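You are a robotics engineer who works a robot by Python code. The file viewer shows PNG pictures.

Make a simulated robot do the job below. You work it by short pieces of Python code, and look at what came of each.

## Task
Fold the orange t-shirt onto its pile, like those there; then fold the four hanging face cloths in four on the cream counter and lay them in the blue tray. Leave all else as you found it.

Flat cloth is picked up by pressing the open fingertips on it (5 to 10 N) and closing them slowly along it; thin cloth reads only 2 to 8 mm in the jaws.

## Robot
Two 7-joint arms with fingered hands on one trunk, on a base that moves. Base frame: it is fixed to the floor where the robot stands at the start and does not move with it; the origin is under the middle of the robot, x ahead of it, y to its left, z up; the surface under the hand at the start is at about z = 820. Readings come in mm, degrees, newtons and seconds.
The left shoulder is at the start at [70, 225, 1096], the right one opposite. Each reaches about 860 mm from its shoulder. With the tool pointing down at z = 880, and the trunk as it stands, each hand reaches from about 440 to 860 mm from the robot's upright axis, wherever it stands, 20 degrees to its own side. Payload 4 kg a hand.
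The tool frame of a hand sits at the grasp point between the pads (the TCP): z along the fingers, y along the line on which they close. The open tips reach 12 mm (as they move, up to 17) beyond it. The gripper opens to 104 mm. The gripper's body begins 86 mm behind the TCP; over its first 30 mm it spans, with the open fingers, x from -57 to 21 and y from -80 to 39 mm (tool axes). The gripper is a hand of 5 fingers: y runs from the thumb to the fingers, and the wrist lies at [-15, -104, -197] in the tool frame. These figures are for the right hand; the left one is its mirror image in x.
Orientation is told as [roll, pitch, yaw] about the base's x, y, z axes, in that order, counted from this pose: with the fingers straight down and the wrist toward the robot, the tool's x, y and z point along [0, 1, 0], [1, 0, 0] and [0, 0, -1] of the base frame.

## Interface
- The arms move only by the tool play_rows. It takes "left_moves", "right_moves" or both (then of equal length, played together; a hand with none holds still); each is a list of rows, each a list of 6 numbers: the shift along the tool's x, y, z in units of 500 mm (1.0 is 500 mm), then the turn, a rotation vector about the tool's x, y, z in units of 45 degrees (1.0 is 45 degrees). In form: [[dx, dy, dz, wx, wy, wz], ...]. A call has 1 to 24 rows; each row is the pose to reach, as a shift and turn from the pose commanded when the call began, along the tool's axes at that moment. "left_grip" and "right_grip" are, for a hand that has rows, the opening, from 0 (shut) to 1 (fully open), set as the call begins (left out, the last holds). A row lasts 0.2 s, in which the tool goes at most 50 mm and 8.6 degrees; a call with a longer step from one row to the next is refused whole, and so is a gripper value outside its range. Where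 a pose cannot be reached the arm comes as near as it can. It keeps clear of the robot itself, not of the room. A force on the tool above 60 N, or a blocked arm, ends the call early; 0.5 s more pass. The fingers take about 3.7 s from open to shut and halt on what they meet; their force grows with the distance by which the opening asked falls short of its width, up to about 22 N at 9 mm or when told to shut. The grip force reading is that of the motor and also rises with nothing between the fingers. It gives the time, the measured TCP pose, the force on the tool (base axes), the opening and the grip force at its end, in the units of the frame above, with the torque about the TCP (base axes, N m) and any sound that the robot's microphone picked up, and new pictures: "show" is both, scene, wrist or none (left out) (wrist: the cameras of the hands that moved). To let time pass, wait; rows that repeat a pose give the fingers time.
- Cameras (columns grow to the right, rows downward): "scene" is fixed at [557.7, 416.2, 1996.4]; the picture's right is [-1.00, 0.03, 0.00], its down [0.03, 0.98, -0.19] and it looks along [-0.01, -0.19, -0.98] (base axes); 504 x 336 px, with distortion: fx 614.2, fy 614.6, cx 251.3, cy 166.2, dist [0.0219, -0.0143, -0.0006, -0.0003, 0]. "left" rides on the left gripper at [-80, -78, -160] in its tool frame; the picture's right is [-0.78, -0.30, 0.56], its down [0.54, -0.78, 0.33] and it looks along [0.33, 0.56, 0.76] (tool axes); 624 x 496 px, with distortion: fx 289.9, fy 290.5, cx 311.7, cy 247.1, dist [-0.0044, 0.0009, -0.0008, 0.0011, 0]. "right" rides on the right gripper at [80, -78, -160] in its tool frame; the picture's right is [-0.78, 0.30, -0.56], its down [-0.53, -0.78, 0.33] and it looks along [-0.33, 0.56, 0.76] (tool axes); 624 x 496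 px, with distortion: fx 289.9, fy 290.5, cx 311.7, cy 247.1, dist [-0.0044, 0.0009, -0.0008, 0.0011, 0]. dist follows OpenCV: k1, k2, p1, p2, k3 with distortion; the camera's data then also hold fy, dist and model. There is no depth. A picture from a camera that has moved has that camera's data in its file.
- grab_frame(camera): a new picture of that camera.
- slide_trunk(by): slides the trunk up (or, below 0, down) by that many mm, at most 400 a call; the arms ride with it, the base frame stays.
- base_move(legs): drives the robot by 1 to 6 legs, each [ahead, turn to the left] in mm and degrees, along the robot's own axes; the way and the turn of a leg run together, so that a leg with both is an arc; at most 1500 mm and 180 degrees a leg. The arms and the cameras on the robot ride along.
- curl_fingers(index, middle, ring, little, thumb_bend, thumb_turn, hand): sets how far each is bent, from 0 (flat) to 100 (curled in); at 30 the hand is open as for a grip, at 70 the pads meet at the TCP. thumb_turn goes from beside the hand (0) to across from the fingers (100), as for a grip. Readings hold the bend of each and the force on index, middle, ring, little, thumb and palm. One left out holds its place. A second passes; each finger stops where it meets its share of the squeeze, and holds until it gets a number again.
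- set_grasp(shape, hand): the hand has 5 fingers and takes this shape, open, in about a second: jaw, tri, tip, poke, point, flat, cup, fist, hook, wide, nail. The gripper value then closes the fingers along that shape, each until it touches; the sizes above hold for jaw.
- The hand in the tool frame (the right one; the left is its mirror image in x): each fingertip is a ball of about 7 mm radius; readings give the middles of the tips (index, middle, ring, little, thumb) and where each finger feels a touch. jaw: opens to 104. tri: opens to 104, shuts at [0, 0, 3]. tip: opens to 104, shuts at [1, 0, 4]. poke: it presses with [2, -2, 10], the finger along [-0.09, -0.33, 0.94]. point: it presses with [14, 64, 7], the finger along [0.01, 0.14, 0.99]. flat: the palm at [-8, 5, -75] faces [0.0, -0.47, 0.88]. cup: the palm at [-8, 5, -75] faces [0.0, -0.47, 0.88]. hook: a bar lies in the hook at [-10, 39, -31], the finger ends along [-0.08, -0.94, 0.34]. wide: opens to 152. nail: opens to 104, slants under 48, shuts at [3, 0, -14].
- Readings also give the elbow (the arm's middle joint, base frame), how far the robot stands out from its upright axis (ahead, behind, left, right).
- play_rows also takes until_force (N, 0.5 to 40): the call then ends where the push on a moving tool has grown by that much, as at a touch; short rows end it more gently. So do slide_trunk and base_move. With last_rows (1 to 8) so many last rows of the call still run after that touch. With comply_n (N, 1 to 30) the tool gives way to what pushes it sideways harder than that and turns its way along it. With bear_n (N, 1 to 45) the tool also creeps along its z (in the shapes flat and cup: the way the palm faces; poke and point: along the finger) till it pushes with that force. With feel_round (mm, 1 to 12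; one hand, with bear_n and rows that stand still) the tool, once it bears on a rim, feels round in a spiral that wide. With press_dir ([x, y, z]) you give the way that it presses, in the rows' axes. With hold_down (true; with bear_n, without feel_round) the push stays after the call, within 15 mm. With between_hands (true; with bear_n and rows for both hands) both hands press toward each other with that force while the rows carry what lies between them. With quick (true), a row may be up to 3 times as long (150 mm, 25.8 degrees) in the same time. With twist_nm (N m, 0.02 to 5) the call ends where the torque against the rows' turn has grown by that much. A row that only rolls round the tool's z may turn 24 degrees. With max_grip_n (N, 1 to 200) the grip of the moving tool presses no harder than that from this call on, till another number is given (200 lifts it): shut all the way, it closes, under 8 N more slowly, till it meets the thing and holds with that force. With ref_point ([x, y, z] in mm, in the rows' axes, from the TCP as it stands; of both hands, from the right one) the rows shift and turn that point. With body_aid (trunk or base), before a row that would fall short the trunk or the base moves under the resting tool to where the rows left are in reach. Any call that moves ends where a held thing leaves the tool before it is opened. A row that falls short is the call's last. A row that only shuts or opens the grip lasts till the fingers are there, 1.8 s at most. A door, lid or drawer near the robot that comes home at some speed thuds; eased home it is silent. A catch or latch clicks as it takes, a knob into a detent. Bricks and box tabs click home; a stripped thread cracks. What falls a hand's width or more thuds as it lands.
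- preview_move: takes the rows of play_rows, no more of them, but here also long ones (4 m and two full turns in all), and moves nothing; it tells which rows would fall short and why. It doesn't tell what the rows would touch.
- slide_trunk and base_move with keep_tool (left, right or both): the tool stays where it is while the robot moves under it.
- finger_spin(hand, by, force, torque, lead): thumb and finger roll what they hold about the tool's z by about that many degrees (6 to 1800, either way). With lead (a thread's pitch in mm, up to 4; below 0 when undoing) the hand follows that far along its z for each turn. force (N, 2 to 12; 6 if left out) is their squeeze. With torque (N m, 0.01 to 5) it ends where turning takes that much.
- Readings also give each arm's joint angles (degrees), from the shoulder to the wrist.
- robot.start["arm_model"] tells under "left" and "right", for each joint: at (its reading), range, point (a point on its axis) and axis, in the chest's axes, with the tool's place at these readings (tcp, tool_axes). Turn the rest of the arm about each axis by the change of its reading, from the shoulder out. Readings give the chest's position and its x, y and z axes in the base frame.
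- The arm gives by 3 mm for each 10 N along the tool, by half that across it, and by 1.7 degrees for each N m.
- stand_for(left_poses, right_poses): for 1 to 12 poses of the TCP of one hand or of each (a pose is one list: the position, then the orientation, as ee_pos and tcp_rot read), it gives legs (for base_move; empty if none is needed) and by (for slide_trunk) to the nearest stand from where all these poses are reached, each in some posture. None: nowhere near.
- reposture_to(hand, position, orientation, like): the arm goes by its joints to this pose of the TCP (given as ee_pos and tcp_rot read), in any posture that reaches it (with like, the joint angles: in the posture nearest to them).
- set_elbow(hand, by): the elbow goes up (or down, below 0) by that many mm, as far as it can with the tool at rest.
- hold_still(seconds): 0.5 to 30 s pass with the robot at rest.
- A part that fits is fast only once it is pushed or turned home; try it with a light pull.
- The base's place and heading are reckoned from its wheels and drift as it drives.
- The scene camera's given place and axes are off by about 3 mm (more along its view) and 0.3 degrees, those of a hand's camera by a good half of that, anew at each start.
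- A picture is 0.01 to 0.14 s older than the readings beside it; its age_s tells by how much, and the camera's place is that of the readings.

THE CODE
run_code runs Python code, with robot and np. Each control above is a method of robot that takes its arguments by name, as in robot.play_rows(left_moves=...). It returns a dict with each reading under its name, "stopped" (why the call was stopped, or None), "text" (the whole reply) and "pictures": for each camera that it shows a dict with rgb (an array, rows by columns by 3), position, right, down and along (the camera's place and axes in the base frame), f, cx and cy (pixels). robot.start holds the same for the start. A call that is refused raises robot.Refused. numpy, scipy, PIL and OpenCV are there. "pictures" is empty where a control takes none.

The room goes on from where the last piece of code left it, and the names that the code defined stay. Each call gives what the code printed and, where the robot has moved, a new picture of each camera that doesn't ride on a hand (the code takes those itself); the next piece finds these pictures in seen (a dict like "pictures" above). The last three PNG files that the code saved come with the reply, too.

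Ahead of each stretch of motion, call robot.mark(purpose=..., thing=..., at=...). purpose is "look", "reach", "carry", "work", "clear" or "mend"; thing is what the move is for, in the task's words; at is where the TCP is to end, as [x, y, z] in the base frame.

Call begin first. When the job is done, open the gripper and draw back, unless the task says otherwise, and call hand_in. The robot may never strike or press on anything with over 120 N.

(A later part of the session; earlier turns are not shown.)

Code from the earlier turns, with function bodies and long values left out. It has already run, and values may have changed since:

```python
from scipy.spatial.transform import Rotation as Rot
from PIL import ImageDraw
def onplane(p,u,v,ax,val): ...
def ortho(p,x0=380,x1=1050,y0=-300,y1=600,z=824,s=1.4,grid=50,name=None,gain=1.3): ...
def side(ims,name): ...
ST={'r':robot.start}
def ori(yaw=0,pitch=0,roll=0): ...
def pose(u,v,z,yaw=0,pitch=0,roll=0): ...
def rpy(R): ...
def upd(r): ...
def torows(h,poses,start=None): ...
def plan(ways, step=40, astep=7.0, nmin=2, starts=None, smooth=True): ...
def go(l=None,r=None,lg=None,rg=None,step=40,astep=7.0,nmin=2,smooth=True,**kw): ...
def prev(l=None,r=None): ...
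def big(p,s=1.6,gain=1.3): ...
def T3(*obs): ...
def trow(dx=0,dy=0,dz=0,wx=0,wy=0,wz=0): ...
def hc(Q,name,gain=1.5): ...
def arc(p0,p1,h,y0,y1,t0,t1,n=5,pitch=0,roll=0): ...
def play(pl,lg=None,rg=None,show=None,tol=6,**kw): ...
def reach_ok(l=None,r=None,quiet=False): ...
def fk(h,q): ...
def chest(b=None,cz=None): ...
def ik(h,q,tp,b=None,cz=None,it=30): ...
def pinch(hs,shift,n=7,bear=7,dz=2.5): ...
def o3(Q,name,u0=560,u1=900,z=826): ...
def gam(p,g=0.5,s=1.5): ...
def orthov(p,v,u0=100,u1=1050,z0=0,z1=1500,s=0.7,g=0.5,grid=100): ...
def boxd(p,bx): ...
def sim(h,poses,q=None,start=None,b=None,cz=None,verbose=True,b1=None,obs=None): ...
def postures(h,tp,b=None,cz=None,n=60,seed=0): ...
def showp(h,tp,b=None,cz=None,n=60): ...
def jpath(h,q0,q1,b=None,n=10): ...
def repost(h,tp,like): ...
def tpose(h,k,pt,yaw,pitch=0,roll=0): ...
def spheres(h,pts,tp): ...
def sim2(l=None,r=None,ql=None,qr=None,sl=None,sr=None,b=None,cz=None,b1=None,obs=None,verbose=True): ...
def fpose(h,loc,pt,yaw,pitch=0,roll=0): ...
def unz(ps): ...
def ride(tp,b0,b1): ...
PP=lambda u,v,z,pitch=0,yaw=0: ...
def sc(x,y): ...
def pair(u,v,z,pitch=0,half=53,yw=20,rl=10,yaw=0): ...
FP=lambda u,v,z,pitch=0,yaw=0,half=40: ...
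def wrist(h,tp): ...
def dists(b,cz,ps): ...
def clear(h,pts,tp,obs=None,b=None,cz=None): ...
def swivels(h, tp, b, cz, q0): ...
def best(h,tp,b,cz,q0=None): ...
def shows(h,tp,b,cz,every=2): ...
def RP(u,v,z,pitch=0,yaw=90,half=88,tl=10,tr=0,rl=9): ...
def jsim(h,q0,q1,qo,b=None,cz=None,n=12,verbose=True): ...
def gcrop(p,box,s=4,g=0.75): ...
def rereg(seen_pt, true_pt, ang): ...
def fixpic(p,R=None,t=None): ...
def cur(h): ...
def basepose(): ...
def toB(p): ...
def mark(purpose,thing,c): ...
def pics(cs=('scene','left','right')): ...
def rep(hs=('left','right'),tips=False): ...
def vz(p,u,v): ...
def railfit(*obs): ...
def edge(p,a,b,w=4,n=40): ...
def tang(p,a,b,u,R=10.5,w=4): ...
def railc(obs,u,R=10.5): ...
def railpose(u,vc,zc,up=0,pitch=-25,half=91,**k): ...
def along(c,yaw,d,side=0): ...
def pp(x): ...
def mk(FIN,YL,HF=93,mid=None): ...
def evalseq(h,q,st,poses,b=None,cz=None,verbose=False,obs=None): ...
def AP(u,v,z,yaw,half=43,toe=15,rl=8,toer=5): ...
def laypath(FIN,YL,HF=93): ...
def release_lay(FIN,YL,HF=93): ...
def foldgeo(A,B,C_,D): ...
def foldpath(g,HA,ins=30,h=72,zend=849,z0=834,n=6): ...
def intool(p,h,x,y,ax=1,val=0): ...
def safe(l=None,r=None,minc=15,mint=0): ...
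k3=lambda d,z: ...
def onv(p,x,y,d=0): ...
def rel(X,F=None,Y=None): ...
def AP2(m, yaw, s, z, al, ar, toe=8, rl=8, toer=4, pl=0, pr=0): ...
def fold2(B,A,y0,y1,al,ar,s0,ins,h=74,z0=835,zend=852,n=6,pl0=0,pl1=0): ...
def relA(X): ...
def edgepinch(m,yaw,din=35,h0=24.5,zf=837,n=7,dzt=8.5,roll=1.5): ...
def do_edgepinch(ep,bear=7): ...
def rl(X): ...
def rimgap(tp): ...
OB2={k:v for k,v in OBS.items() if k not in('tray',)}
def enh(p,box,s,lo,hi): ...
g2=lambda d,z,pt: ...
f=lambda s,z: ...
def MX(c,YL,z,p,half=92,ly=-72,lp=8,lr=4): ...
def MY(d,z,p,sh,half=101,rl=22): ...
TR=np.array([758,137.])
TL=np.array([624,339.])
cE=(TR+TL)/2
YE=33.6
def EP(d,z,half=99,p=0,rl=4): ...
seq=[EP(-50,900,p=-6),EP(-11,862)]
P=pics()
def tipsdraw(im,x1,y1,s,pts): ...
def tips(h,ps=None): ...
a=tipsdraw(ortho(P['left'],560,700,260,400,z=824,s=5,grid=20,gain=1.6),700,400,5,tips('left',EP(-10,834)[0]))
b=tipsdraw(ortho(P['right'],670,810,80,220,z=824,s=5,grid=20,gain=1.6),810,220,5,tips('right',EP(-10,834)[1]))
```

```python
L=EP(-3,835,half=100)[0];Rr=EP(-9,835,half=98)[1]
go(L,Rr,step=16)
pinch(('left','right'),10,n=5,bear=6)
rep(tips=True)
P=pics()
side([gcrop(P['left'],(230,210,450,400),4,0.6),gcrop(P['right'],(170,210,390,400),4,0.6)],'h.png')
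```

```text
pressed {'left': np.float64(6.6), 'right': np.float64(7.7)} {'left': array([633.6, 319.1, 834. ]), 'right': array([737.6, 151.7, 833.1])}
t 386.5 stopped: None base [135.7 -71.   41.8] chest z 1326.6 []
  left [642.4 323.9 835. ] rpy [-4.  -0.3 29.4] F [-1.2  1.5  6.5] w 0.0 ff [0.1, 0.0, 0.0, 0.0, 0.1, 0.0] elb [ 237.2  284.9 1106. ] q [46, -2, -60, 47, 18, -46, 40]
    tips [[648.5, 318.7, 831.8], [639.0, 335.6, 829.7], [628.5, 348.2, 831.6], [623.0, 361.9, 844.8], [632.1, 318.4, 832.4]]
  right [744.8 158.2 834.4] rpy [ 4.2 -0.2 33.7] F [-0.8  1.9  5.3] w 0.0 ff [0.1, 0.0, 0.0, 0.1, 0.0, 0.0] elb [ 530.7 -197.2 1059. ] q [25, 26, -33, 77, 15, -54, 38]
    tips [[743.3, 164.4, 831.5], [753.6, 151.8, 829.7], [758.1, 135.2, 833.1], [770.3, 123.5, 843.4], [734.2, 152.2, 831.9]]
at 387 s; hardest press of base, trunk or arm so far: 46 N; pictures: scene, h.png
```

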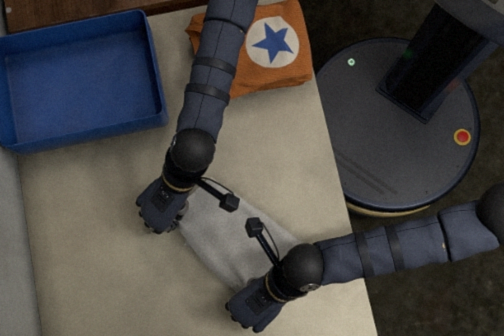

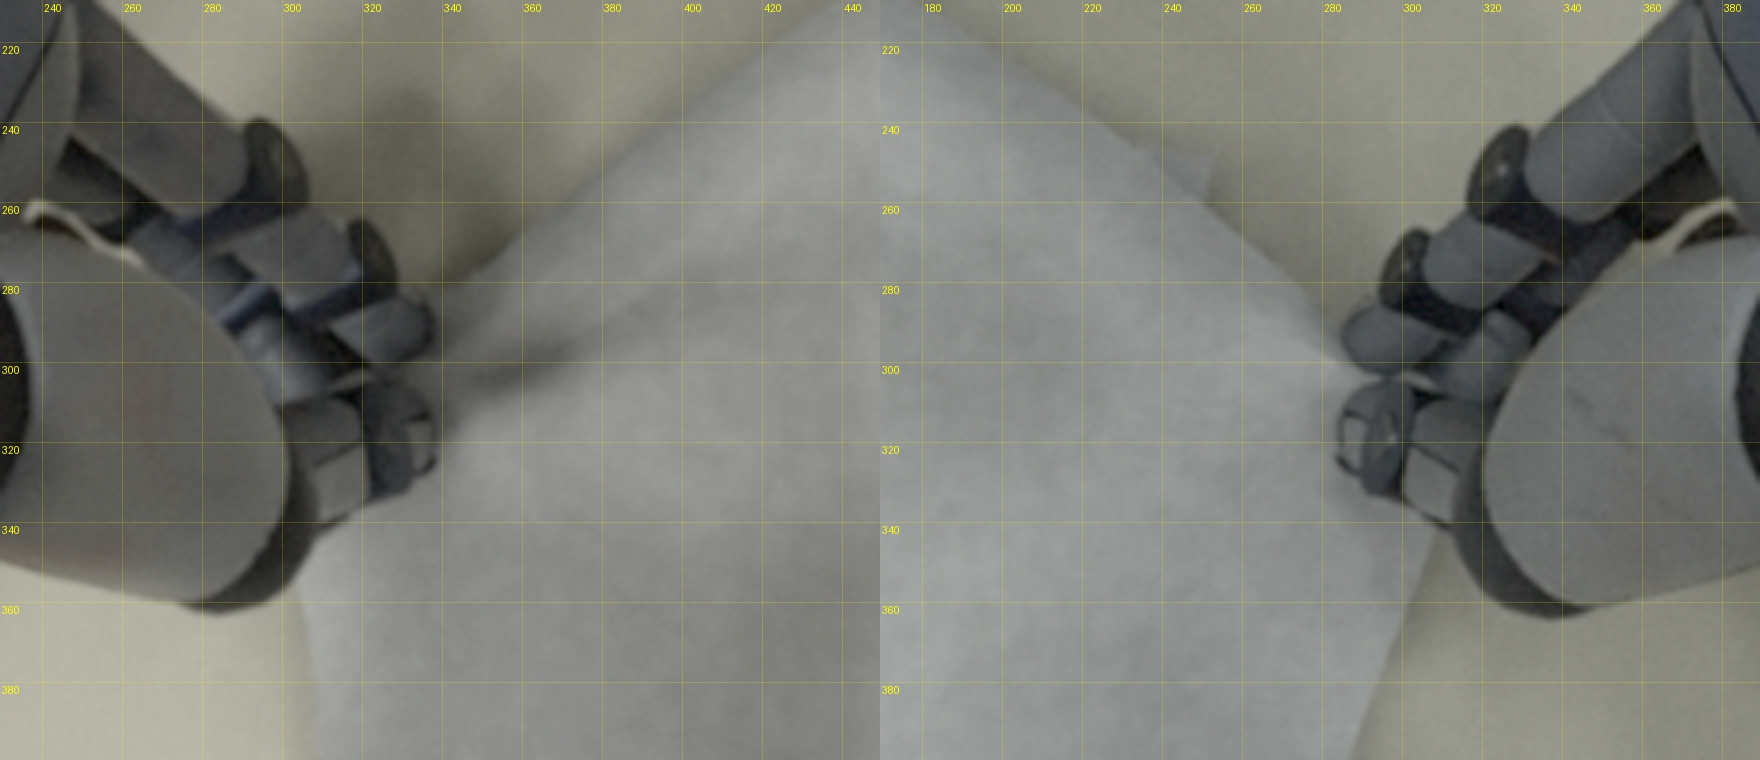

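```python
FIN,YL=(585,185),34
def HP(d,z,p,sh=0,half=99,rl=6): return RP(*along(FIN,YL,d,sh),z,p,YL,half=half,rl=rl,tl=5)
seq=[HP(112,880,-3,-13),HP(112,960,-10,-11),HP(135,1040,-18,-8),HP(165,1100,-24,-5)]
if safe(*unz(seq)):
    mark('mend','beige face cloth',seq[-1][1])
    go(*unz(seq[:1]),step=18)
    P=pics(('left','right'))
    side([gam(P['left'],0.7,1.2),gam(P['right'],0.7,1.2)],'h0.png')
    if ST['ok']: go(*unz(seq[1:]),step=30)
rep()
P=pics()
side([gam(P['left'],0.7,1.4),gam(P['right'],0.7,1.4)],'h.png')
```

```text
left end q [54, 10, -54, 86, 10, -62, 46] elb [ 212.  355. 1142.] err 0 {'torso': 20}
right end q [33, 32, -26, 106, 12, -68, 41] elb [ 577. -204. 1098.] err 0 {}
t 390.2 stopped: None base [135.6 -70.9  41.8] chest z 1325.5 []
  left [ 668.8  355.2 1099.6] rpy [ -3.8 -23.9  28.7] F [-1.4  0.3  0. ] w 0.0 ff [0.1, 0.0, 0.0, 0.0, 0.1, 0.0] elb [ 211.7  353.2 1141. ] q [54, 10, -54, 85, 10, -62, 46]
  right [ 780.8  191.  1100.5] rpy [  5.9 -24.   33.9] F [-1.5  0.5 -0.4] w 0.0 ff [0.0, 0.1, 0.0, 0.1, 0.0, 0.1] elb [ 574.9 -201.1 1097. ] q [33, 32, -26, 106, 12, -68, 41]
at 391 s; hardest press of base, trunk or arm so far: 46 N; pictures: scene, h0.png, h.png
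```

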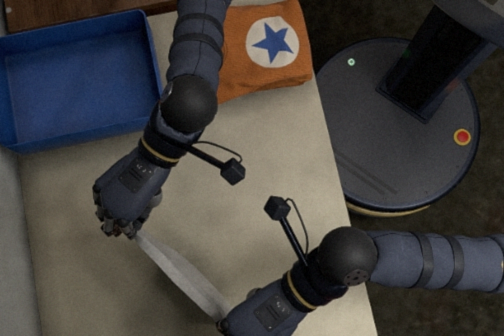

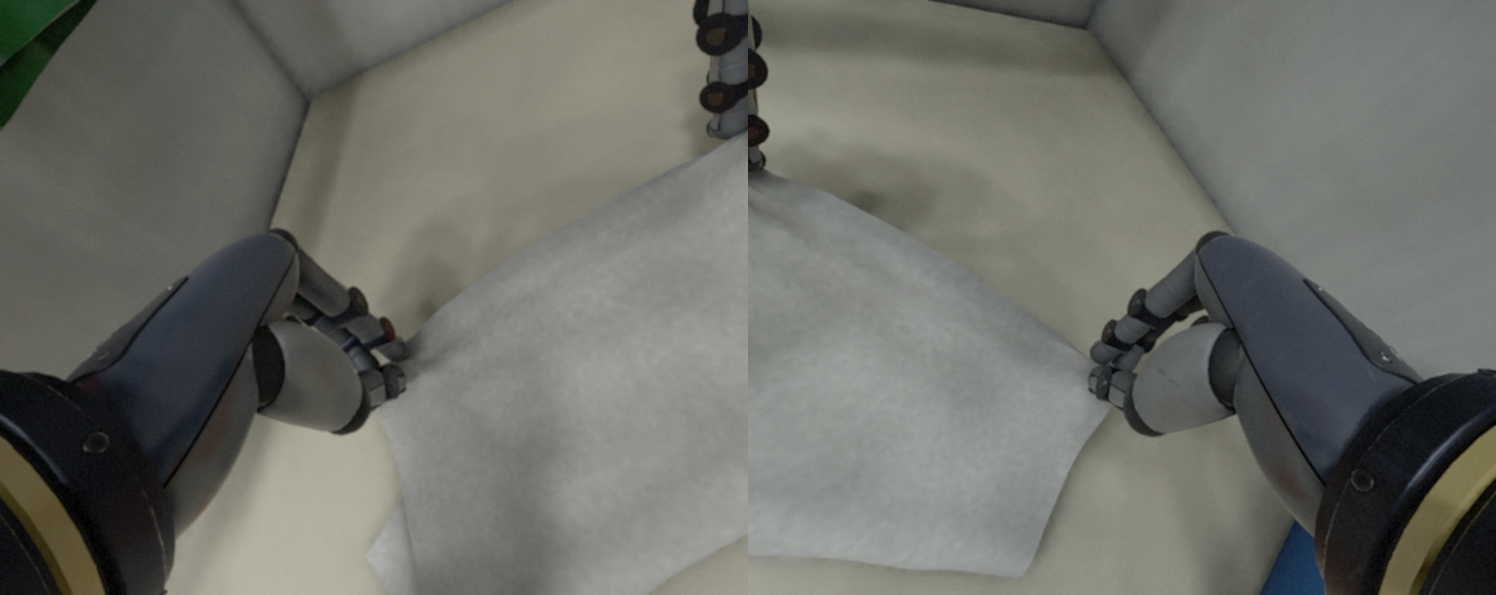

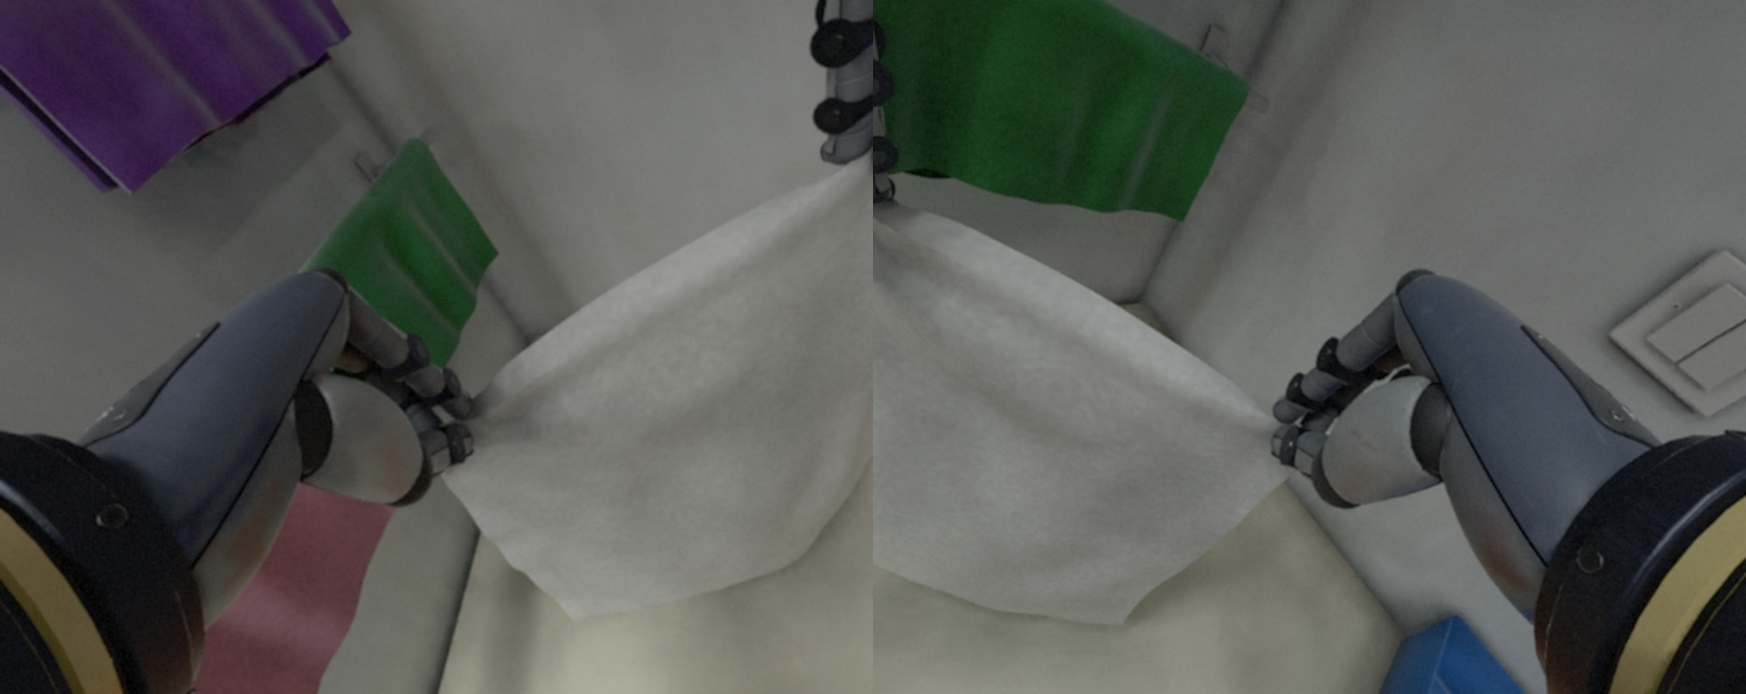

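```python
X,e=T3((P['left'],574,396),(P['right'],179,446));print(rel(X),e)
print([rel(onplane(P['left'],413,443,2,z)) for z in (825,835,845)])
seq=[HP(150,1084,-23,-4),HP(110,1046,-20,-3),HP(60,996,-15,-2),HP(15,956,-10,0),HP(-5,940,-7,0)]
if safe(*unz(seq)):
    mark('work','beige face cloth',seq[-1][1])
    go(*unz(seq),step=22)
rep()
P=pics()
side([gam(P['left'],0.7,1.4),gam(P['right'],0.7,1.4)],'h.png')
ortho(P['scene'],440,800,20,380,z=824,s=2.4,name='o.png')
```

```text
[-4277.9  2186.  13822.8] [12.6, 12.6]
[array([179.3, 144.8, 825. ]), array([175.2, 142.1, 835. ]), array([171.2, 139.4, 845. ])]
left end q [33, 19, -59, 105, 8, -71, 53] elb [ 109.  332. 1064.] err 0 {}
right end q [6, 36, -27, 121, 7, -71, 50] elb [ 495. -299. 1055.] err 0 {}
t 396.5 stopped: None base [135.7 -71.   41.8] chest z 1325.8 []
  left [525.6 264.3 940.4] rpy [-5.3 -6.9 29. ] F [-0.   2.7 -1. ] w 0.0 ff [0.1, 0.1, 0.1, 0.0, 0.0, 0.0] elb [ 108.9  329.3 1063. ] q [32, 19, -59, 104, 8, -72, 53]
  right [635.6  99.9 939.7] rpy [ 6.2 -7.2 33.9] F [-0.   2.2  0.9] w 0.0 ff [0.0, 0.0, 0.0, 0.0, 0.0, 0.1] elb [ 492.9 -300.4 1055. ] q [6, 36, -27, 120, 6, -71, 50]
at 397 s; hardest press of base, trunk or arm so far: 46 N; pictures: scene, h.png, o.png
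```

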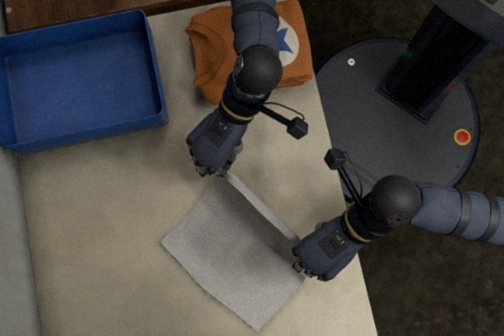

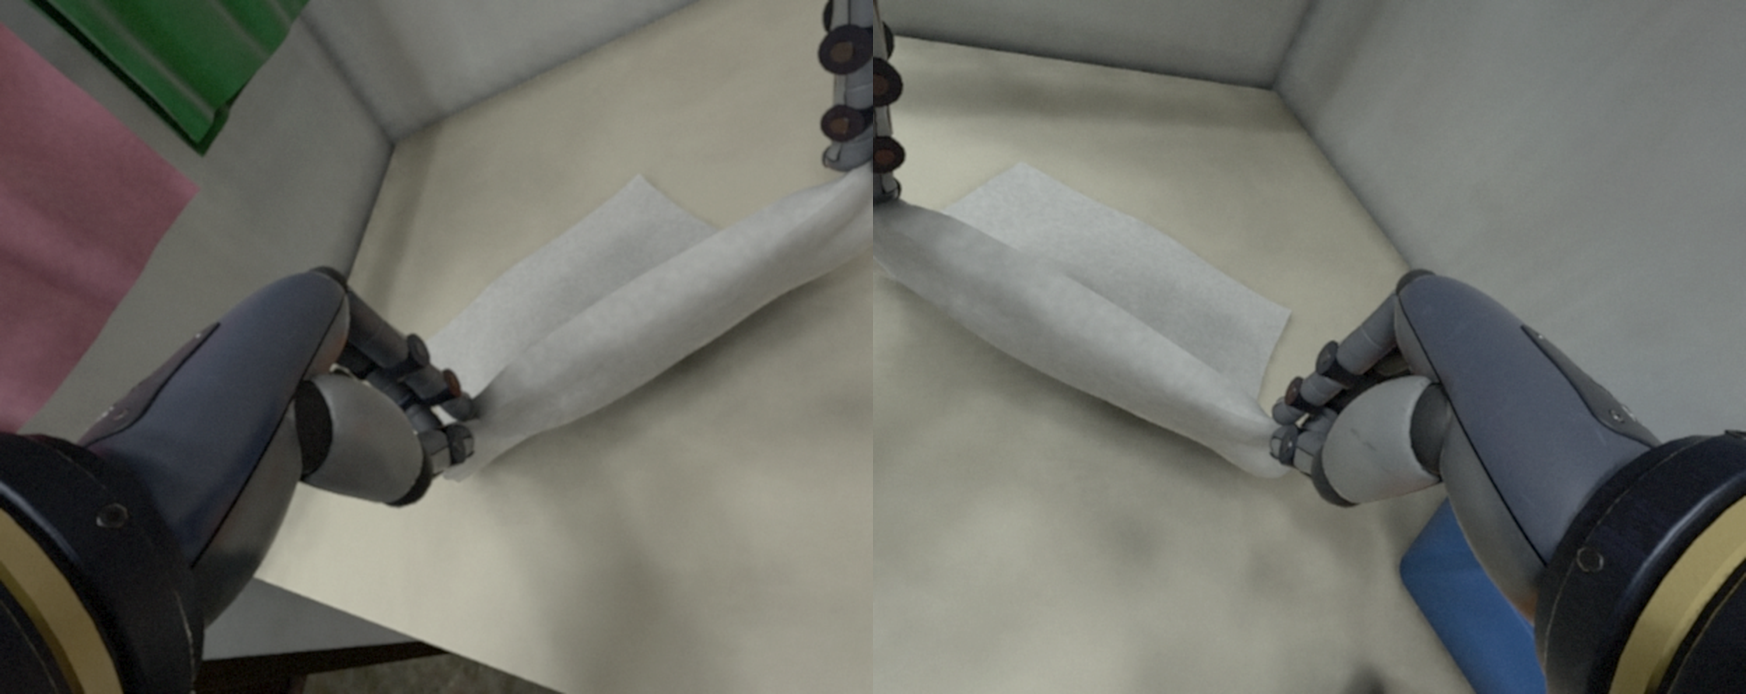

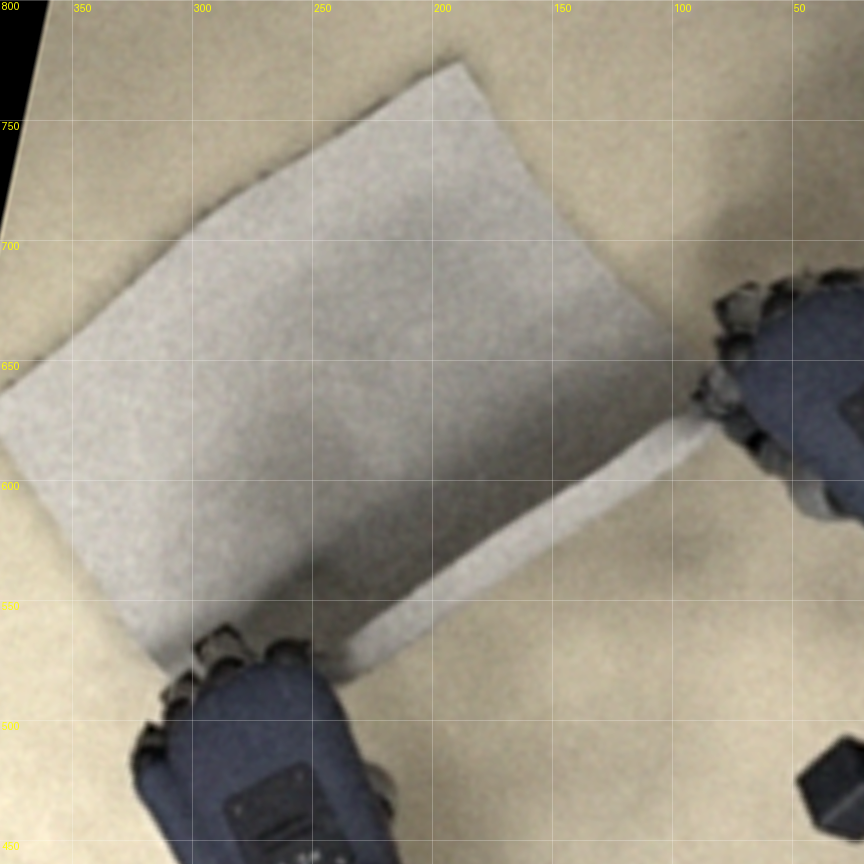

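```python
F2,Y2=(701.5,287.5),36.5
def GP(d,z,p,sh=-4,y=Y2,half=99,rl=5): return RP(*along(F2,Y2,d,sh),z,p,y,half=half,rl=rl,tl=5)
seq=[GP(-131,944,-5,-10,34.7),GP(-94,935,-3,-7,35.5),GP(-59,912,-1,-5,36.2),GP(-32,882,0),GP(-19,856,1),GP(-17,844,1)]
if safe(*unz(seq),mint=-5):
    mark('work','beige face cloth',seq[-1][1])
    go(*unz(seq),step=20)
rep()
P=pics()
side([gam(P['left'],0.7,1.4),gam(P['right'],0.7,1.4)],'h.png')
ortho(P['scene'],440,820,20,420,z=826,s=2.4,name='o.png')
```

```text
left end q [46, 2, -57, 50, 21, -48, 38] elb [ 225.  302. 1105.] err 0 {'torso': 20}
right end q [30, 22, -34, 72, 19, -55, 34] elb [ 540. -164. 1065.] err 0 {}
t 399.3 stopped: None base [135.7 -71.   41.8] chest z 1326.1 []
  left [632.2 353.2 844.2] rpy [-5.2  0.9 31.3] F [-0.2  1.9  1.8] w 0.0 ff [0.0, 0.1, 0.1, 0.0, 0.0, 0.1] elb [ 226.2  299.6 1105. ] q [46, 1, -56, 49, 21, -48, 38]
  right [749.1 194.8 843.3] rpy [ 5.   1.2 36.9] F [-0.1  0.7  2.1] w 0.0 ff [0.1, 0.0, 0.1, 0.0, 0.0, 0.0] elb [ 538.7 -162.1 1067. ] q [30, 22, -34, 71, 19, -55, 33]
at 399 s; hardest press of base, trunk or arm so far: 46 N; pictures: scene, h.png, o.png
```

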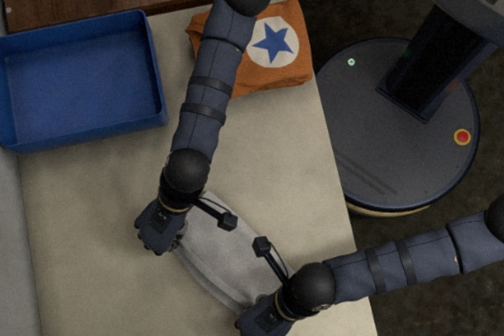

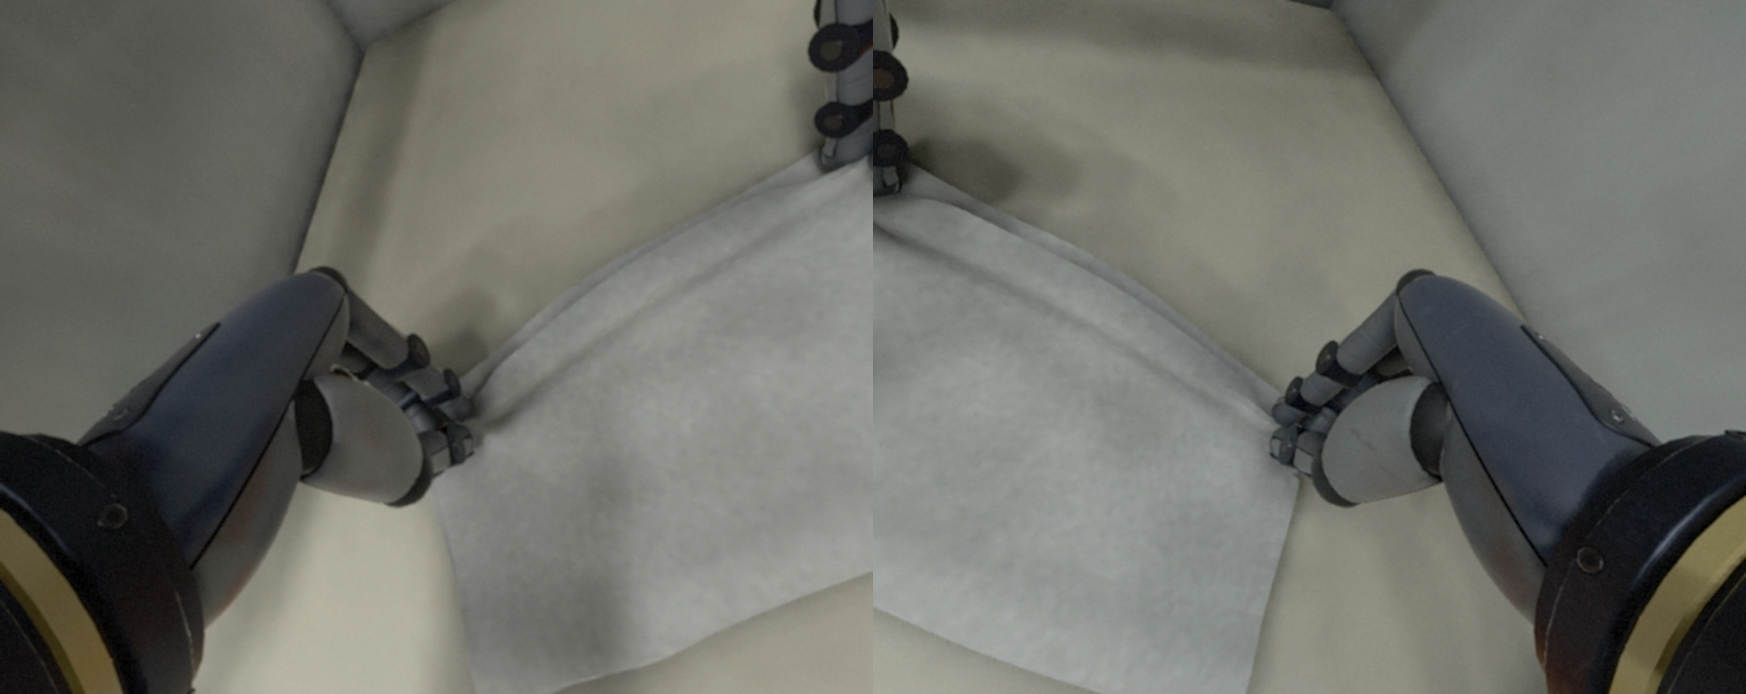

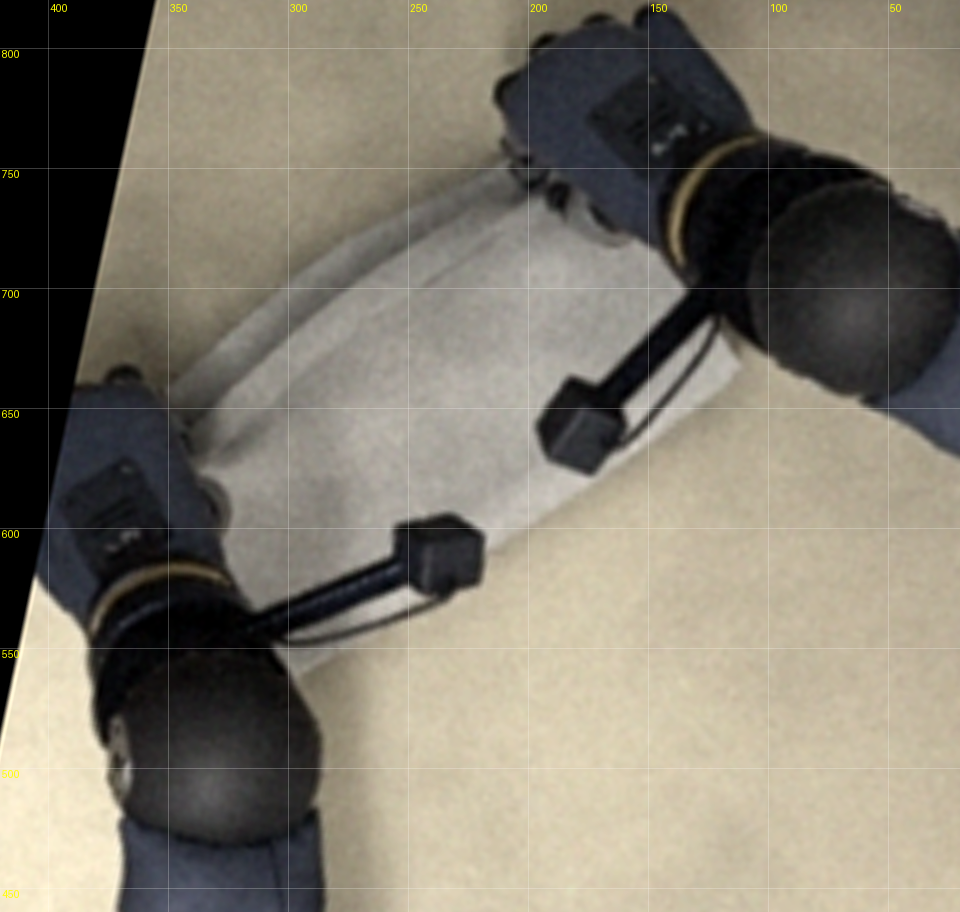

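```python
a=[GP(-13,843,1),GP(-5,842,1)];b=[GP(10,843,-2),GP(14,880,-6)]
if safe(*unz(a+b),mint=-5):
    mark('clear','beige face cloth',b[-1][1])
    go(*unz(a[:1]),nmin=1)
    go(*unz(a[1:]),lg=0.22,rg=0.22,nmin=5)
    go(*unz(b),step=18)
rep()
P=pics()
side([gam(P['left'],0.7,1.4),gam(P['right'],0.7,1.4)],'h.png')
side([ortho(P['left'],480,820,60,420,z=826,s=2.4,gain=1.6),ortho(P['right'],480,820,60,420,z=826,s=2.4,gain=1.6)],'o.png')
```

```text
left end q [48, 2, -56, 52, 16, -46, 41] elb [ 229.  308. 1112.] err 0 {'torso': 16}
right end q [31, 22, -33, 73, 15, -52, 35] elb [ 545. -160. 1070.] err 0 {}
t 402.9 stopped: None base [135.7 -71.   41.8] chest z 1325.9 []
  left [655.9 372.6 880.4] rpy [-4.4 -6.  31.8] F [ 0.8  1.2 -0.8] w 23.8 ff [0.0, 0.0, 0.0, 0.1, 0.0, 0.0] elb [ 229.7  315.2 1120. ] q [50, 3, -61, 52, 19, -45, 44]
  right [774.4 212.7 879.7] rpy [ 5.  -6.1 36.4] F [-0.3  1.1 -0.4] w 24.1 ff [0.0, 0.0, 0.0, 0.0, 0.0, 0.0] elb [ 543.4 -159.1 1070. ] q [32, 22, -32, 73, 15, -52, 34]
at 403 s; hardest press of base, trunk or arm so far: 46 N; pictures: scene, h.png, o.png
```

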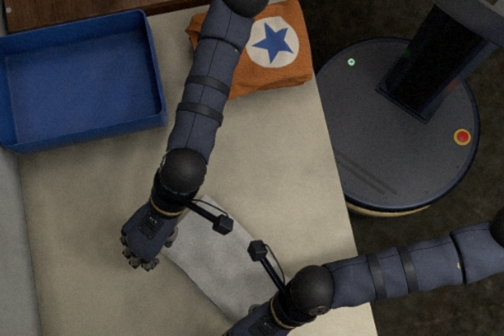

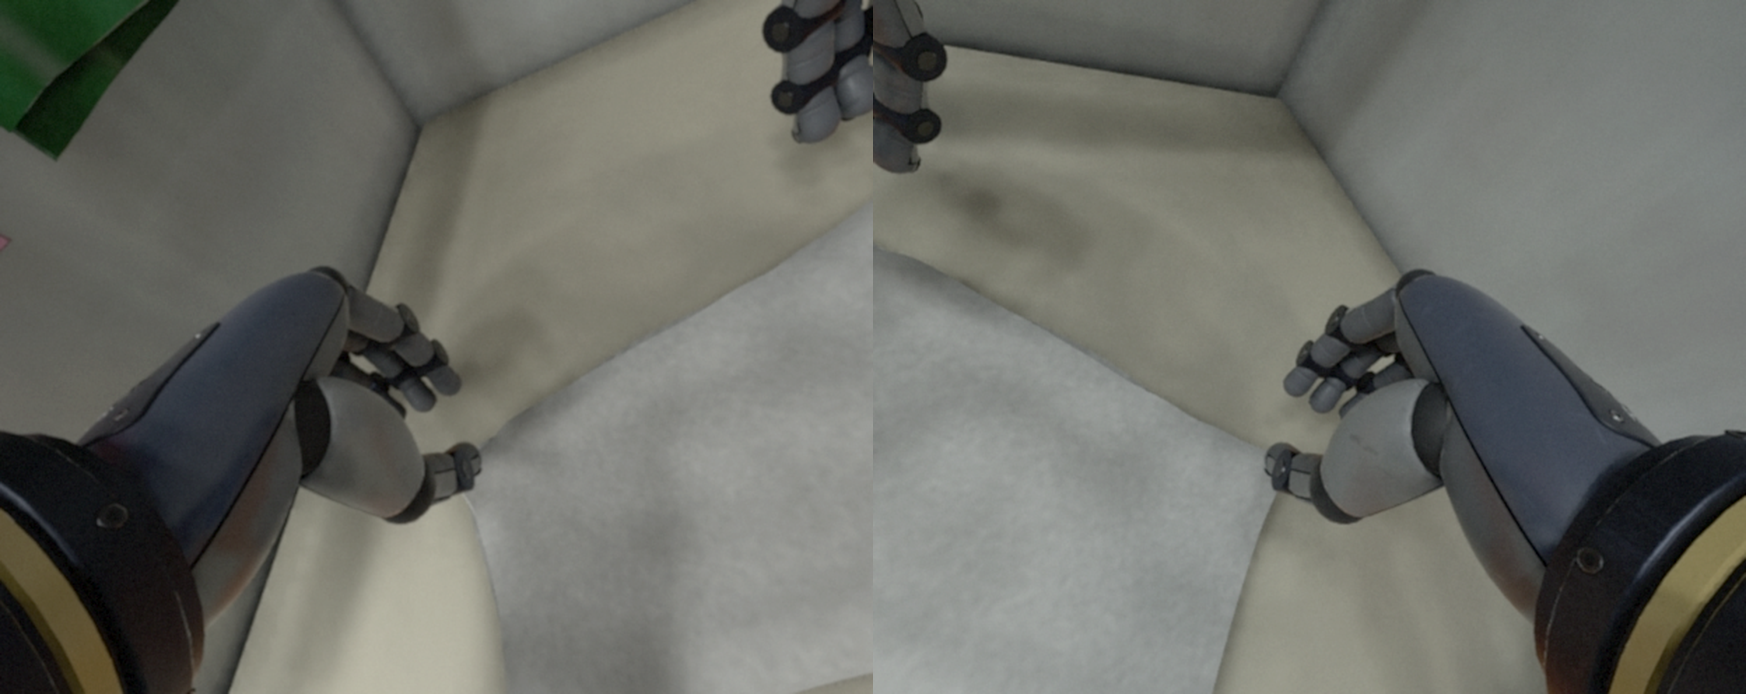

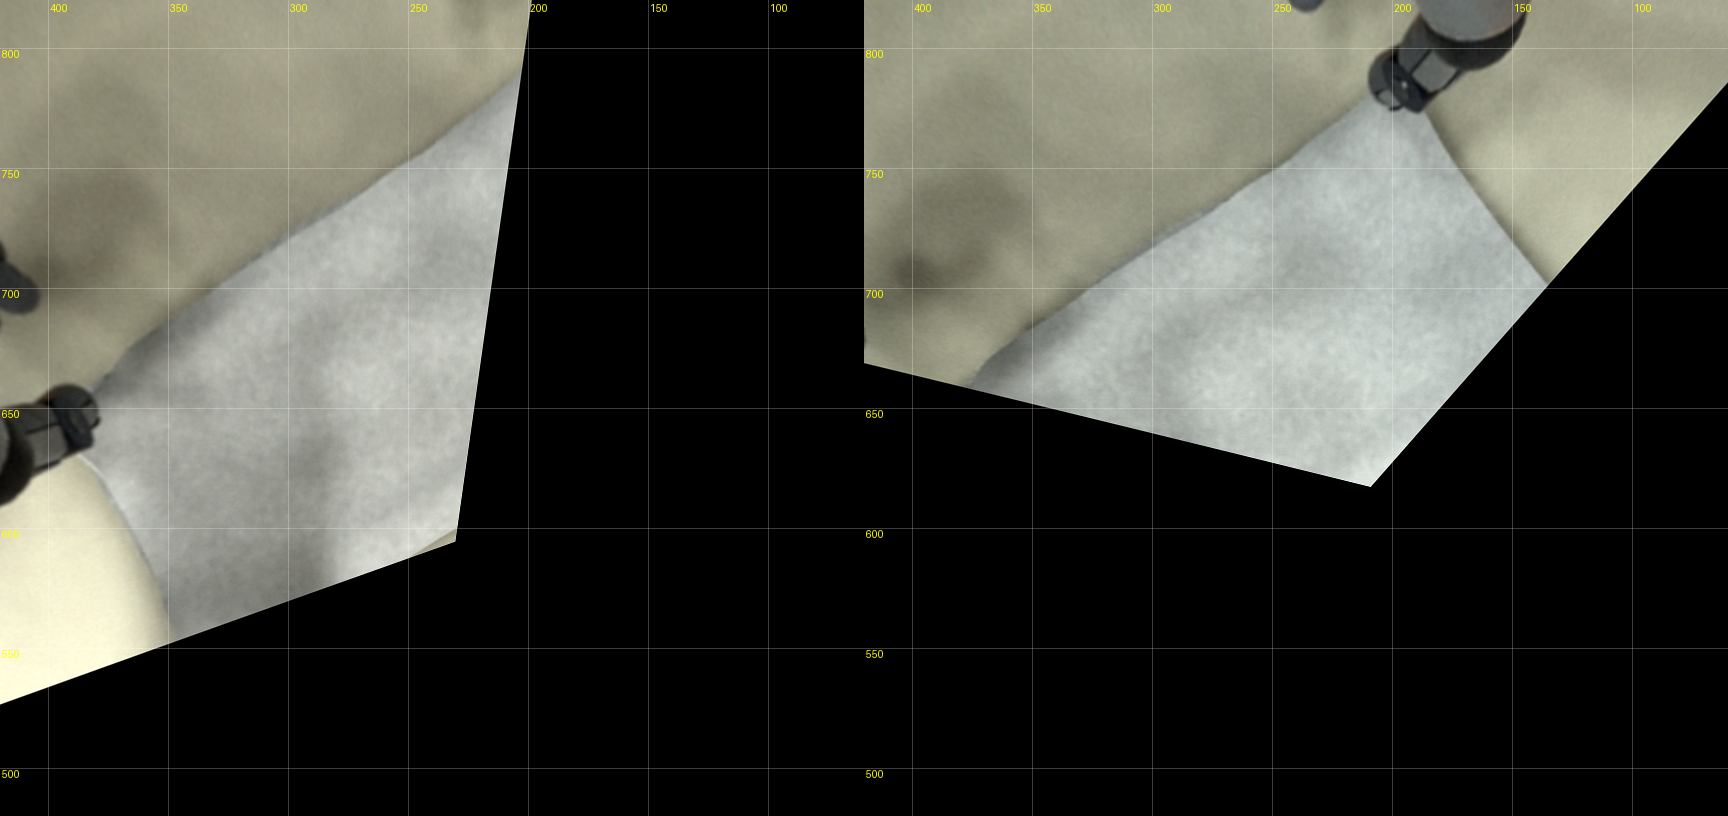

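```python
B0,A0=(520,320),(668,112);yy=35.5
qL=ST['r']['left_joint angles'];qR=ST['r']['right_joint angles']
hov=AP2(B0,yy,12,875,13,112,pl=10);pin=AP2(B0,yy,12,838,13,112,pl=10)
arc=fold2(B0,A0,yy,yy,13,112,22,31,h=70,pl0=10,pl1=0)
lv=[pose(590,335,905,-5,4,-4)];rv=[pose(715,215,905,50,3,4),pose(660,300,895,90,2,3)]
for cz in (1326,1290,1250,1226):
    print(cz,evalseq('left',qL,cur('left'),lv+[hov[0],pin[0]]+unz(arc)[0],cz=cz)[0])
    print(cz,evalseq('right',qR,cur('right'),rv+[hov[1],pin[1]]+unz(arc)[1],cz=cz)[0])
```

```text
1326 [(0, 28, 28, 'lowc'), (0, 38, 17, 'lowc'), (0, 42, 19, 'lowc'), (0, 43, 22, 'lowc'), (0, 39, 33, 'lowc'), (1, 29, 34, 'torso'), (0, 18, 13, 'torso'), (0, 7, -7, 'torso'), (8, 2, -14, 'torso')]
1326 [(0, 45, 59, 'torso'), (0, 38, 46, 'torso'), (19, 7, 13, 'torso'), (30, 7, 11, 'torso'), (24, 7, 12, 'torso'), (12, 7, 17, 'torso'), (0, 23, 31, 'torso'), (0, 35, 47, 'torso'), (1, 26, 57, 'torso'), (6, 2, 53, 'torso')]
1290 [(0, 30, 25, 'lowc'), (0, 39, 15, 'lowc'), (0, 44, 17, 'lowc'), (0, 45, 19, 'lowc'), (0, 40, 31, 'lowc'), (1, 30, 37, 'torso'), (0, 19, 17, 'torso'), (0, 9, -1, 'torso'), (0, 2, -13, 'torso')]
1290 [(0, 45, 62, 'torso'), (0, 39, 49, 'torso'), (11, 11, 16, 'torso'), (20, 11, 14, 'torso'), (15, 11, 15, 'torso'), (3, 9, 19, 'torso'), (0, 28, 37, 'torso'), (1, 33, 52, 'torso'), (0, 32, 62, 'torso'), (0, 24, 62, 'torso')]
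1250 [(0, 31, 22, 'lowc'), (0, 40, 13, 'lowc'), (0, 46, 15, 'lowc'), (0, 46, 17, 'lowc'), (0, 40, 29, 'lowc'), (0, 31, 39, 'torso'), (0, 20, 21, 'torso'), (1, 11, 4, 'torso'), (0, 5, -6, 'torso')]
1250 [(0, 39, 56, 'pile'), (0, 39, 51, 'torso'), (2, 3, 15, 'torso'), (13, 3, 13, 'torso'), (7, 2, 15, 'torso'), (15, 3, 19, 'torso'), (26, 3, 29, 'torso'), (28, 3, 40, 'torso'), (27, 3, 51, 'torso'), (19, 3, 56, 'torso')]
1226 [(0, 32, 21, 'lowc'), (0, 40, 12, 'lowc'), (0, 47, 14, 'lowc'), (0, 46, 17, 'lowc'), (0, 40, 29, 'lowc'), (0, 31, 40, 'torso'), (0, 20, 22, 'torso'), (0, 11, 6, 'torso'), (0, 7, -3, 'torso')]
1226 [(0, 36, 38, 'pile'), (0, 37, 52, 'pile'), (0, 15, 20, 'torso'), (5, 5, 16, 'torso'), (0, 7, 17, 'torso'), (0, 22, 28, 'torso'), (0, 31, 43, 'torso'), (1, 28, 58, 'torso'), (0, 27, 68, 'torso'), (0, 28, 71, 'torso')]
at 403 s; hardest press of base, trunk or arm so far: 46 N; pictures: none, as the robot has not moved
```

```python
b0=np.array(basepose(),float)
def ahead(d,b=None):
    b=b0 if b is None else b;a=np.radians(b[2]);return np.array([b[0]+d*np.cos(a),b[1]+d*np.sin(a),b[2]])
vt=-143
def traypath(dz=0,vt=-143):
    return [pose(790,30,1085,12,-32),pose(872,-140,1085+dz*0.5,0,-45),pose(948,vt,992+dz,0,-45),pose(938,vt,966+dz,0,-42),pose(903,vt,935+dz,0,-35),pose(865,vt,896+dz,0,-24),pose(833,vt,864+dz,0,-11),pose(823,vt,851+dz,0,-5)]
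hov=AP2(B0,yy,12,875,13,112,pl=13);pin=AP2(B0,yy,12,838,13,112,pl=13)
arc=fold2(B0,A0,yy,yy,13,112,22,31,h=70,pl0=13,pl1=0)
for d in (40,60,80):
  for cz in (1326,):
    b=ahead(d);print(d,np.round(b))
    print(' L',evalseq('left',qL,cur('left'),lv+[hov[0],pin[0]]+unz(arc)[0],b=b,cz=cz)[0])
    o,Q=evalseq('right',qR,cur('right'),rv+[hov[1],pin[1]]+unz(arc)[1],b=b,cz=cz);print(' R',o)
    pk=[pose(700,170,900,60,0),pose(630,160,880,36,-8),pose(645,178,836,36,-13),pose(660,180,1000,30,-20)]
    print(' T',evalseq('right',Q[-1],arc[-1][1],pk+traypath(),b=b,cz=cz,obs=OB2)[0])
```

```text
40 [166. -44.  42.]
 L [(0, 32, 14, 'lowc'), (0, 43, 12, 'lowc'), (0, 46, 14, 'lowc'), (0, 47, 17, 'lowc'), (0, 42, 26, 'lowc'), (1, 33, 39, 'torso'), (0, 22, 19, 'torso'), (1, 12, 0, 'torso'), (0, 6, -13, 'torso')]
 R [(0, 48, 65, 'torso'), (0, 43, 54, 'torso'), (0, 18, 17, 'torso'), (6, 9, 10, 'torso'), (0, 10, 12, 'torso'), (0, 24, 26, 'torso'), (0, 35, 43, 'torso'), (1, 39, 59, 'torso'), (0, 38, 70, 'torso'), (0, 39, 70, 'torso')]
 T [(0, 42, 64, 'fan'), (0, 32, 61, 'torso'), (0, 36, 56, 'torso'), (0, 21, 54, 'torso'), (0, 13, 57, 'torso'), (0, 13, 76, 'fan'), (0, 24, 45, 'fan'), (0, 48, 47, 'fan'), (0, 44, 52, 'fan'), (0, 42, 60, 'fan'), (0, 42, 55, 'fan'), (0, 43, 47, 'fan')]
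60 [180. -31.  42.]
 L [(0, 34, 7, 'lowc'), (0, 45, 6, 'lowc'), (0, 49, 10, 'lowc'), (0, 49, 12, 'lowc'), (0, 44, 19, 'lowc'), (0, 34, 38, 'lowc'), (0, 23, 21, 'torso'), (1, 14, 3, 'torso'), (0, 8, -10, 'torso')]
 R [(0, 47, 68, 'torso'), (0, 45, 58, 'torso'), (0, 23, 22, 'torso'), (0, 19, 15, 'torso'), (0, 22, 20, 'torso'), (0, 28, 31, 'torso'), (0, 38, 48, 'torso'), (1, 40, 64, 'torso'), (0, 39, 75, 'torso'), (0, 40, 76, 'torso')]
 T [(0, 40, 50, 'fan'), (0, 29, 64, 'torso'), (0, 32, 58, 'torso'), (0, 18, 56, 'torso'), (0, 10, 59, 'torso'), (0, 10, 76, 'fan'), (0, 21, 45, 'fan'), (0, 45, 47, 'fan'), (0, 42, 52, 'fan'), (0, 39, 59, 'fan'), (0, 39, 53, 'fan'), (0, 40, 45, 'fan')]
80 [195. -18.  42.]
 L [(0, 36, 1, 'lowc'), (0, 47, 0, 'lowc'), (0, 50, 5, 'lowc'), (0, 51, 8, 'lowc'), (0, 45, 12, 'lowc'), (0, 35, 29, 'lowc'), (0, 25, 23, 'torso'), (1, 15, 4, 'torso'), (0, 10, -7, 'torso')]
 R [(0, 44, 71, 'torso'), (0, 45, 61, 'torso'), (0, 27, 27, 'torso'), (0, 24, 20, 'torso'), (0, 26, 25, 'torso'), (0, 32, 35, 'torso'), (0, 41, 53, 'torso'), (0, 41, 69, 'torso'), (0, 41, 80, 'torso'), (0, 41, 82, 'torso')]
 T [(0, 36, 39, 'fan'), (0, 26, 65, 'torso'), (0, 29, 60, 'torso'), (0, 15, 57, 'torso'), (0, 6, 60, 'torso'), (0, 6, 77, 'fan'), (0, 19, 46, 'fan'), (0, 42, 48, 'fan'), (0, 39, 53, 'fan'), (0, 37, 60, 'fan'), (0, 37, 53, 'fan'), (0, 38, 44, 'fan')]
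at 403 s; hardest press of base, trunk or arm so far: 46 N; pictures: none, as the robot has not moved
```

```python
def AP3(m,yaw,s,z,al,ar,toe=8,rl=8,toer=4,rr=4,pl=0,pr=0,sr=None):
    Rz=Rot.from_euler('z',yaw,degrees=True).as_matrix();Ry=lambda a:Rot.from_euler('y',a,degrees=True).as_matrix()
    return (np.array([*along(m,yaw,al,s),z]),Rz@Ry(-rl)@ori(-90+toe,pl,0)),(np.array([*along(m,yaw,ar,s if sr is None else sr),z]),Rz@Ry(rr)@ori(90-toer,pr,0))
def fold3(B,A,y0,y1,al,ar,s0,ins,h=70,z0=835,zend=852,n=6,pl0=0,pl1=0,toe0=8,toe1=8,**k):
    p0=np.array(along(B,y0,0,s0));p1=np.array(along(A,y1,0,-ins if False else ins));out=[]
    for t in np.linspace(0,1,n+1)[1:]:
        s=(1-np.cos(np.pi*t))/2
        out.append(AP3(p0*(1-s)+p1*s,y0*(1-s)+y1*s,0,z0+(zend-z0)*s+h*np.sin(np.pi*t),al,ar,pl=pl0+(pl1-pl0)*s,toe=toe0+(toe1-toe0)*s,**k))
    return out
print(np.round(fold2(B0,A0,yy,yy,13,112,22,31)[-1][0][0]),np.round(fold2(B0,A0,yy,yy,13,112,22,31)[0][0][0]),np.round(pin[0][0]),np.round(pin[1][0]))
```

```text
[697.  94. 852.] [530. 329. 873.] [524. 337. 838.] [604. 395. 838.]
at 403 s; hardest press of base, trunk or arm so far: 46 N; pictures: none, as the robot has not moved
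```

```python
for cz,rr,toer in ((1326,4,4),(1326,-4,8),(1290,-2,8),(1270,0,6)):
    k=dict(rr=rr,toer=toer)
    hov=AP3(B0,yy,-12,875,13,110,pl=6,**k);pin=AP3(B0,yy,-12,838,13,110,pl=6,**k);pin2=AP3(B0,yy,0,836,13,110,pl=6,**k)
    arc=fold3(B0,A0,yy,yy,13,110,0,31,h=70,pl0=6,pl1=0,**k)
    print(cz,k)
    print(' L',evalseq('left',qL,cur('left'),lv+[hov[0],pin[0],pin2[0]]+unz(arc)[0],cz=cz)[0])
    print(' R',evalseq('right',qR,cur('right'),rv+[hov[1],pin[1],pin2[1]]+unz(arc)[1],cz=cz)[0])
```

```text
1326 {'rr': 4, 'toer': 4}
 L [(0, 28, 28, 'lowc'), (0, 38, 24, 'lowc'), (0, 41, 26, 'lowc'), (0, 41, 19, 'lowc'), (0, 42, 23, 'lowc'), (0, 40, 34, 'lowc'), (0, 33, 40, 'torso'), (0, 25, 26, 'torso'), (0, 18, 11, 'torso'), (0, 12, 0, 'torso')]
 R [(0, 45, 59, 'torso'), (0, 38, 46, 'torso'), (14, 12, 17, 'torso'), (24, 12, 15, 'torso'), (28, 12, 13, 'torso'), (21, 12, 15, 'torso'), (9, 12, 20, 'torso'), (0, 23, 30, 'torso'), (0, 32, 42, 'torso'), (0, 30, 50, 'torso'), (1, 13, 47, 'torso')]
1326 {'rr': -4, 'toer': 8}
 L [(0, 28, 28, 'lowc'), (0, 38, 24, 'lowc'), (0, 41, 26, 'lowc'), (0, 41, 19, 'lowc'), (0, 42, 23, 'lowc'), (0, 40, 34, 'lowc'), (0, 33, 40, 'torso'), (0, 25, 26, 'torso'), (0, 18, 11, 'torso'), (0, 12, 0, 'torso')]
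 R [(0, 45, 59, 'torso'), (0, 38, 46, 'torso'), (0, 21, 21, 'torso'), (3, 8, 13, 'torso'), (7, 8, 11, 'torso'), (0, 12, 14, 'torso'), (0, 24, 26, 'torso'), (0, 33, 40, 'torso'), (0, 40, 52, 'torso'), (0, 44, 60, 'torso'), (0, 42, 59, 'torso')]
1290 {'rr': -2, 'toer': 8}
 L [(0, 30, 25, 'lowc'), (0, 39, 22, 'lowc'), (0, 43, 24, 'lowc'), (0, 43, 18, 'lowc'), (0, 44, 21, 'lowc'), (0, 41, 32, 'lowc'), (0, 34, 43, 'torso'), (0, 26, 29, 'torso'), (0, 20, 16, 'torso'), (0, 15, 7, 'torso')]
 R [(0, 45, 62, 'torso'), (0, 39, 49, 'torso'), (0, 23, 25, 'torso'), (0, 18, 19, 'torso'), (0, 12, 14, 'torso'), (0, 20, 21, 'torso'), (0, 26, 30, 'torso'), (0, 34, 43, 'torso'), (0, 40, 54, 'torso'), (0, 43, 62, 'torso'), (1, 44, 63, 'torso')]
1270 {'rr': 0, 'toer': 6}
 L [(0, 31, 24, 'lowc'), (0, 40, 21, 'lowc'), (0, 44, 23, 'lowc'), (0, 44, 17, 'lowc'), (0, 45, 20, 'lowc'), (0, 41, 31, 'lowc'), (0, 34, 44, 'torso'), (0, 27, 31, 'torso'), (0, 20, 18, 'torso'), (0, 16, 9, 'torso')]
 R [(0, 42, 63, 'torso'), (0, 39, 50, 'torso'), (0, 22, 26, 'torso'), (0, 18, 19, 'torso'), (1, 8, 15, 'torso'), (0, 19, 21, 'torso'), (0, 25, 30, 'torso'), (0, 33, 43, 'torso'), (0, 38, 54, 'torso'), (0, 38, 62, 'torso'), (0, 39, 63, 'torso')]
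at 403 s; hardest press of base, trunk or arm so far: 46 N; pictures: none, as the robot has not moved
```

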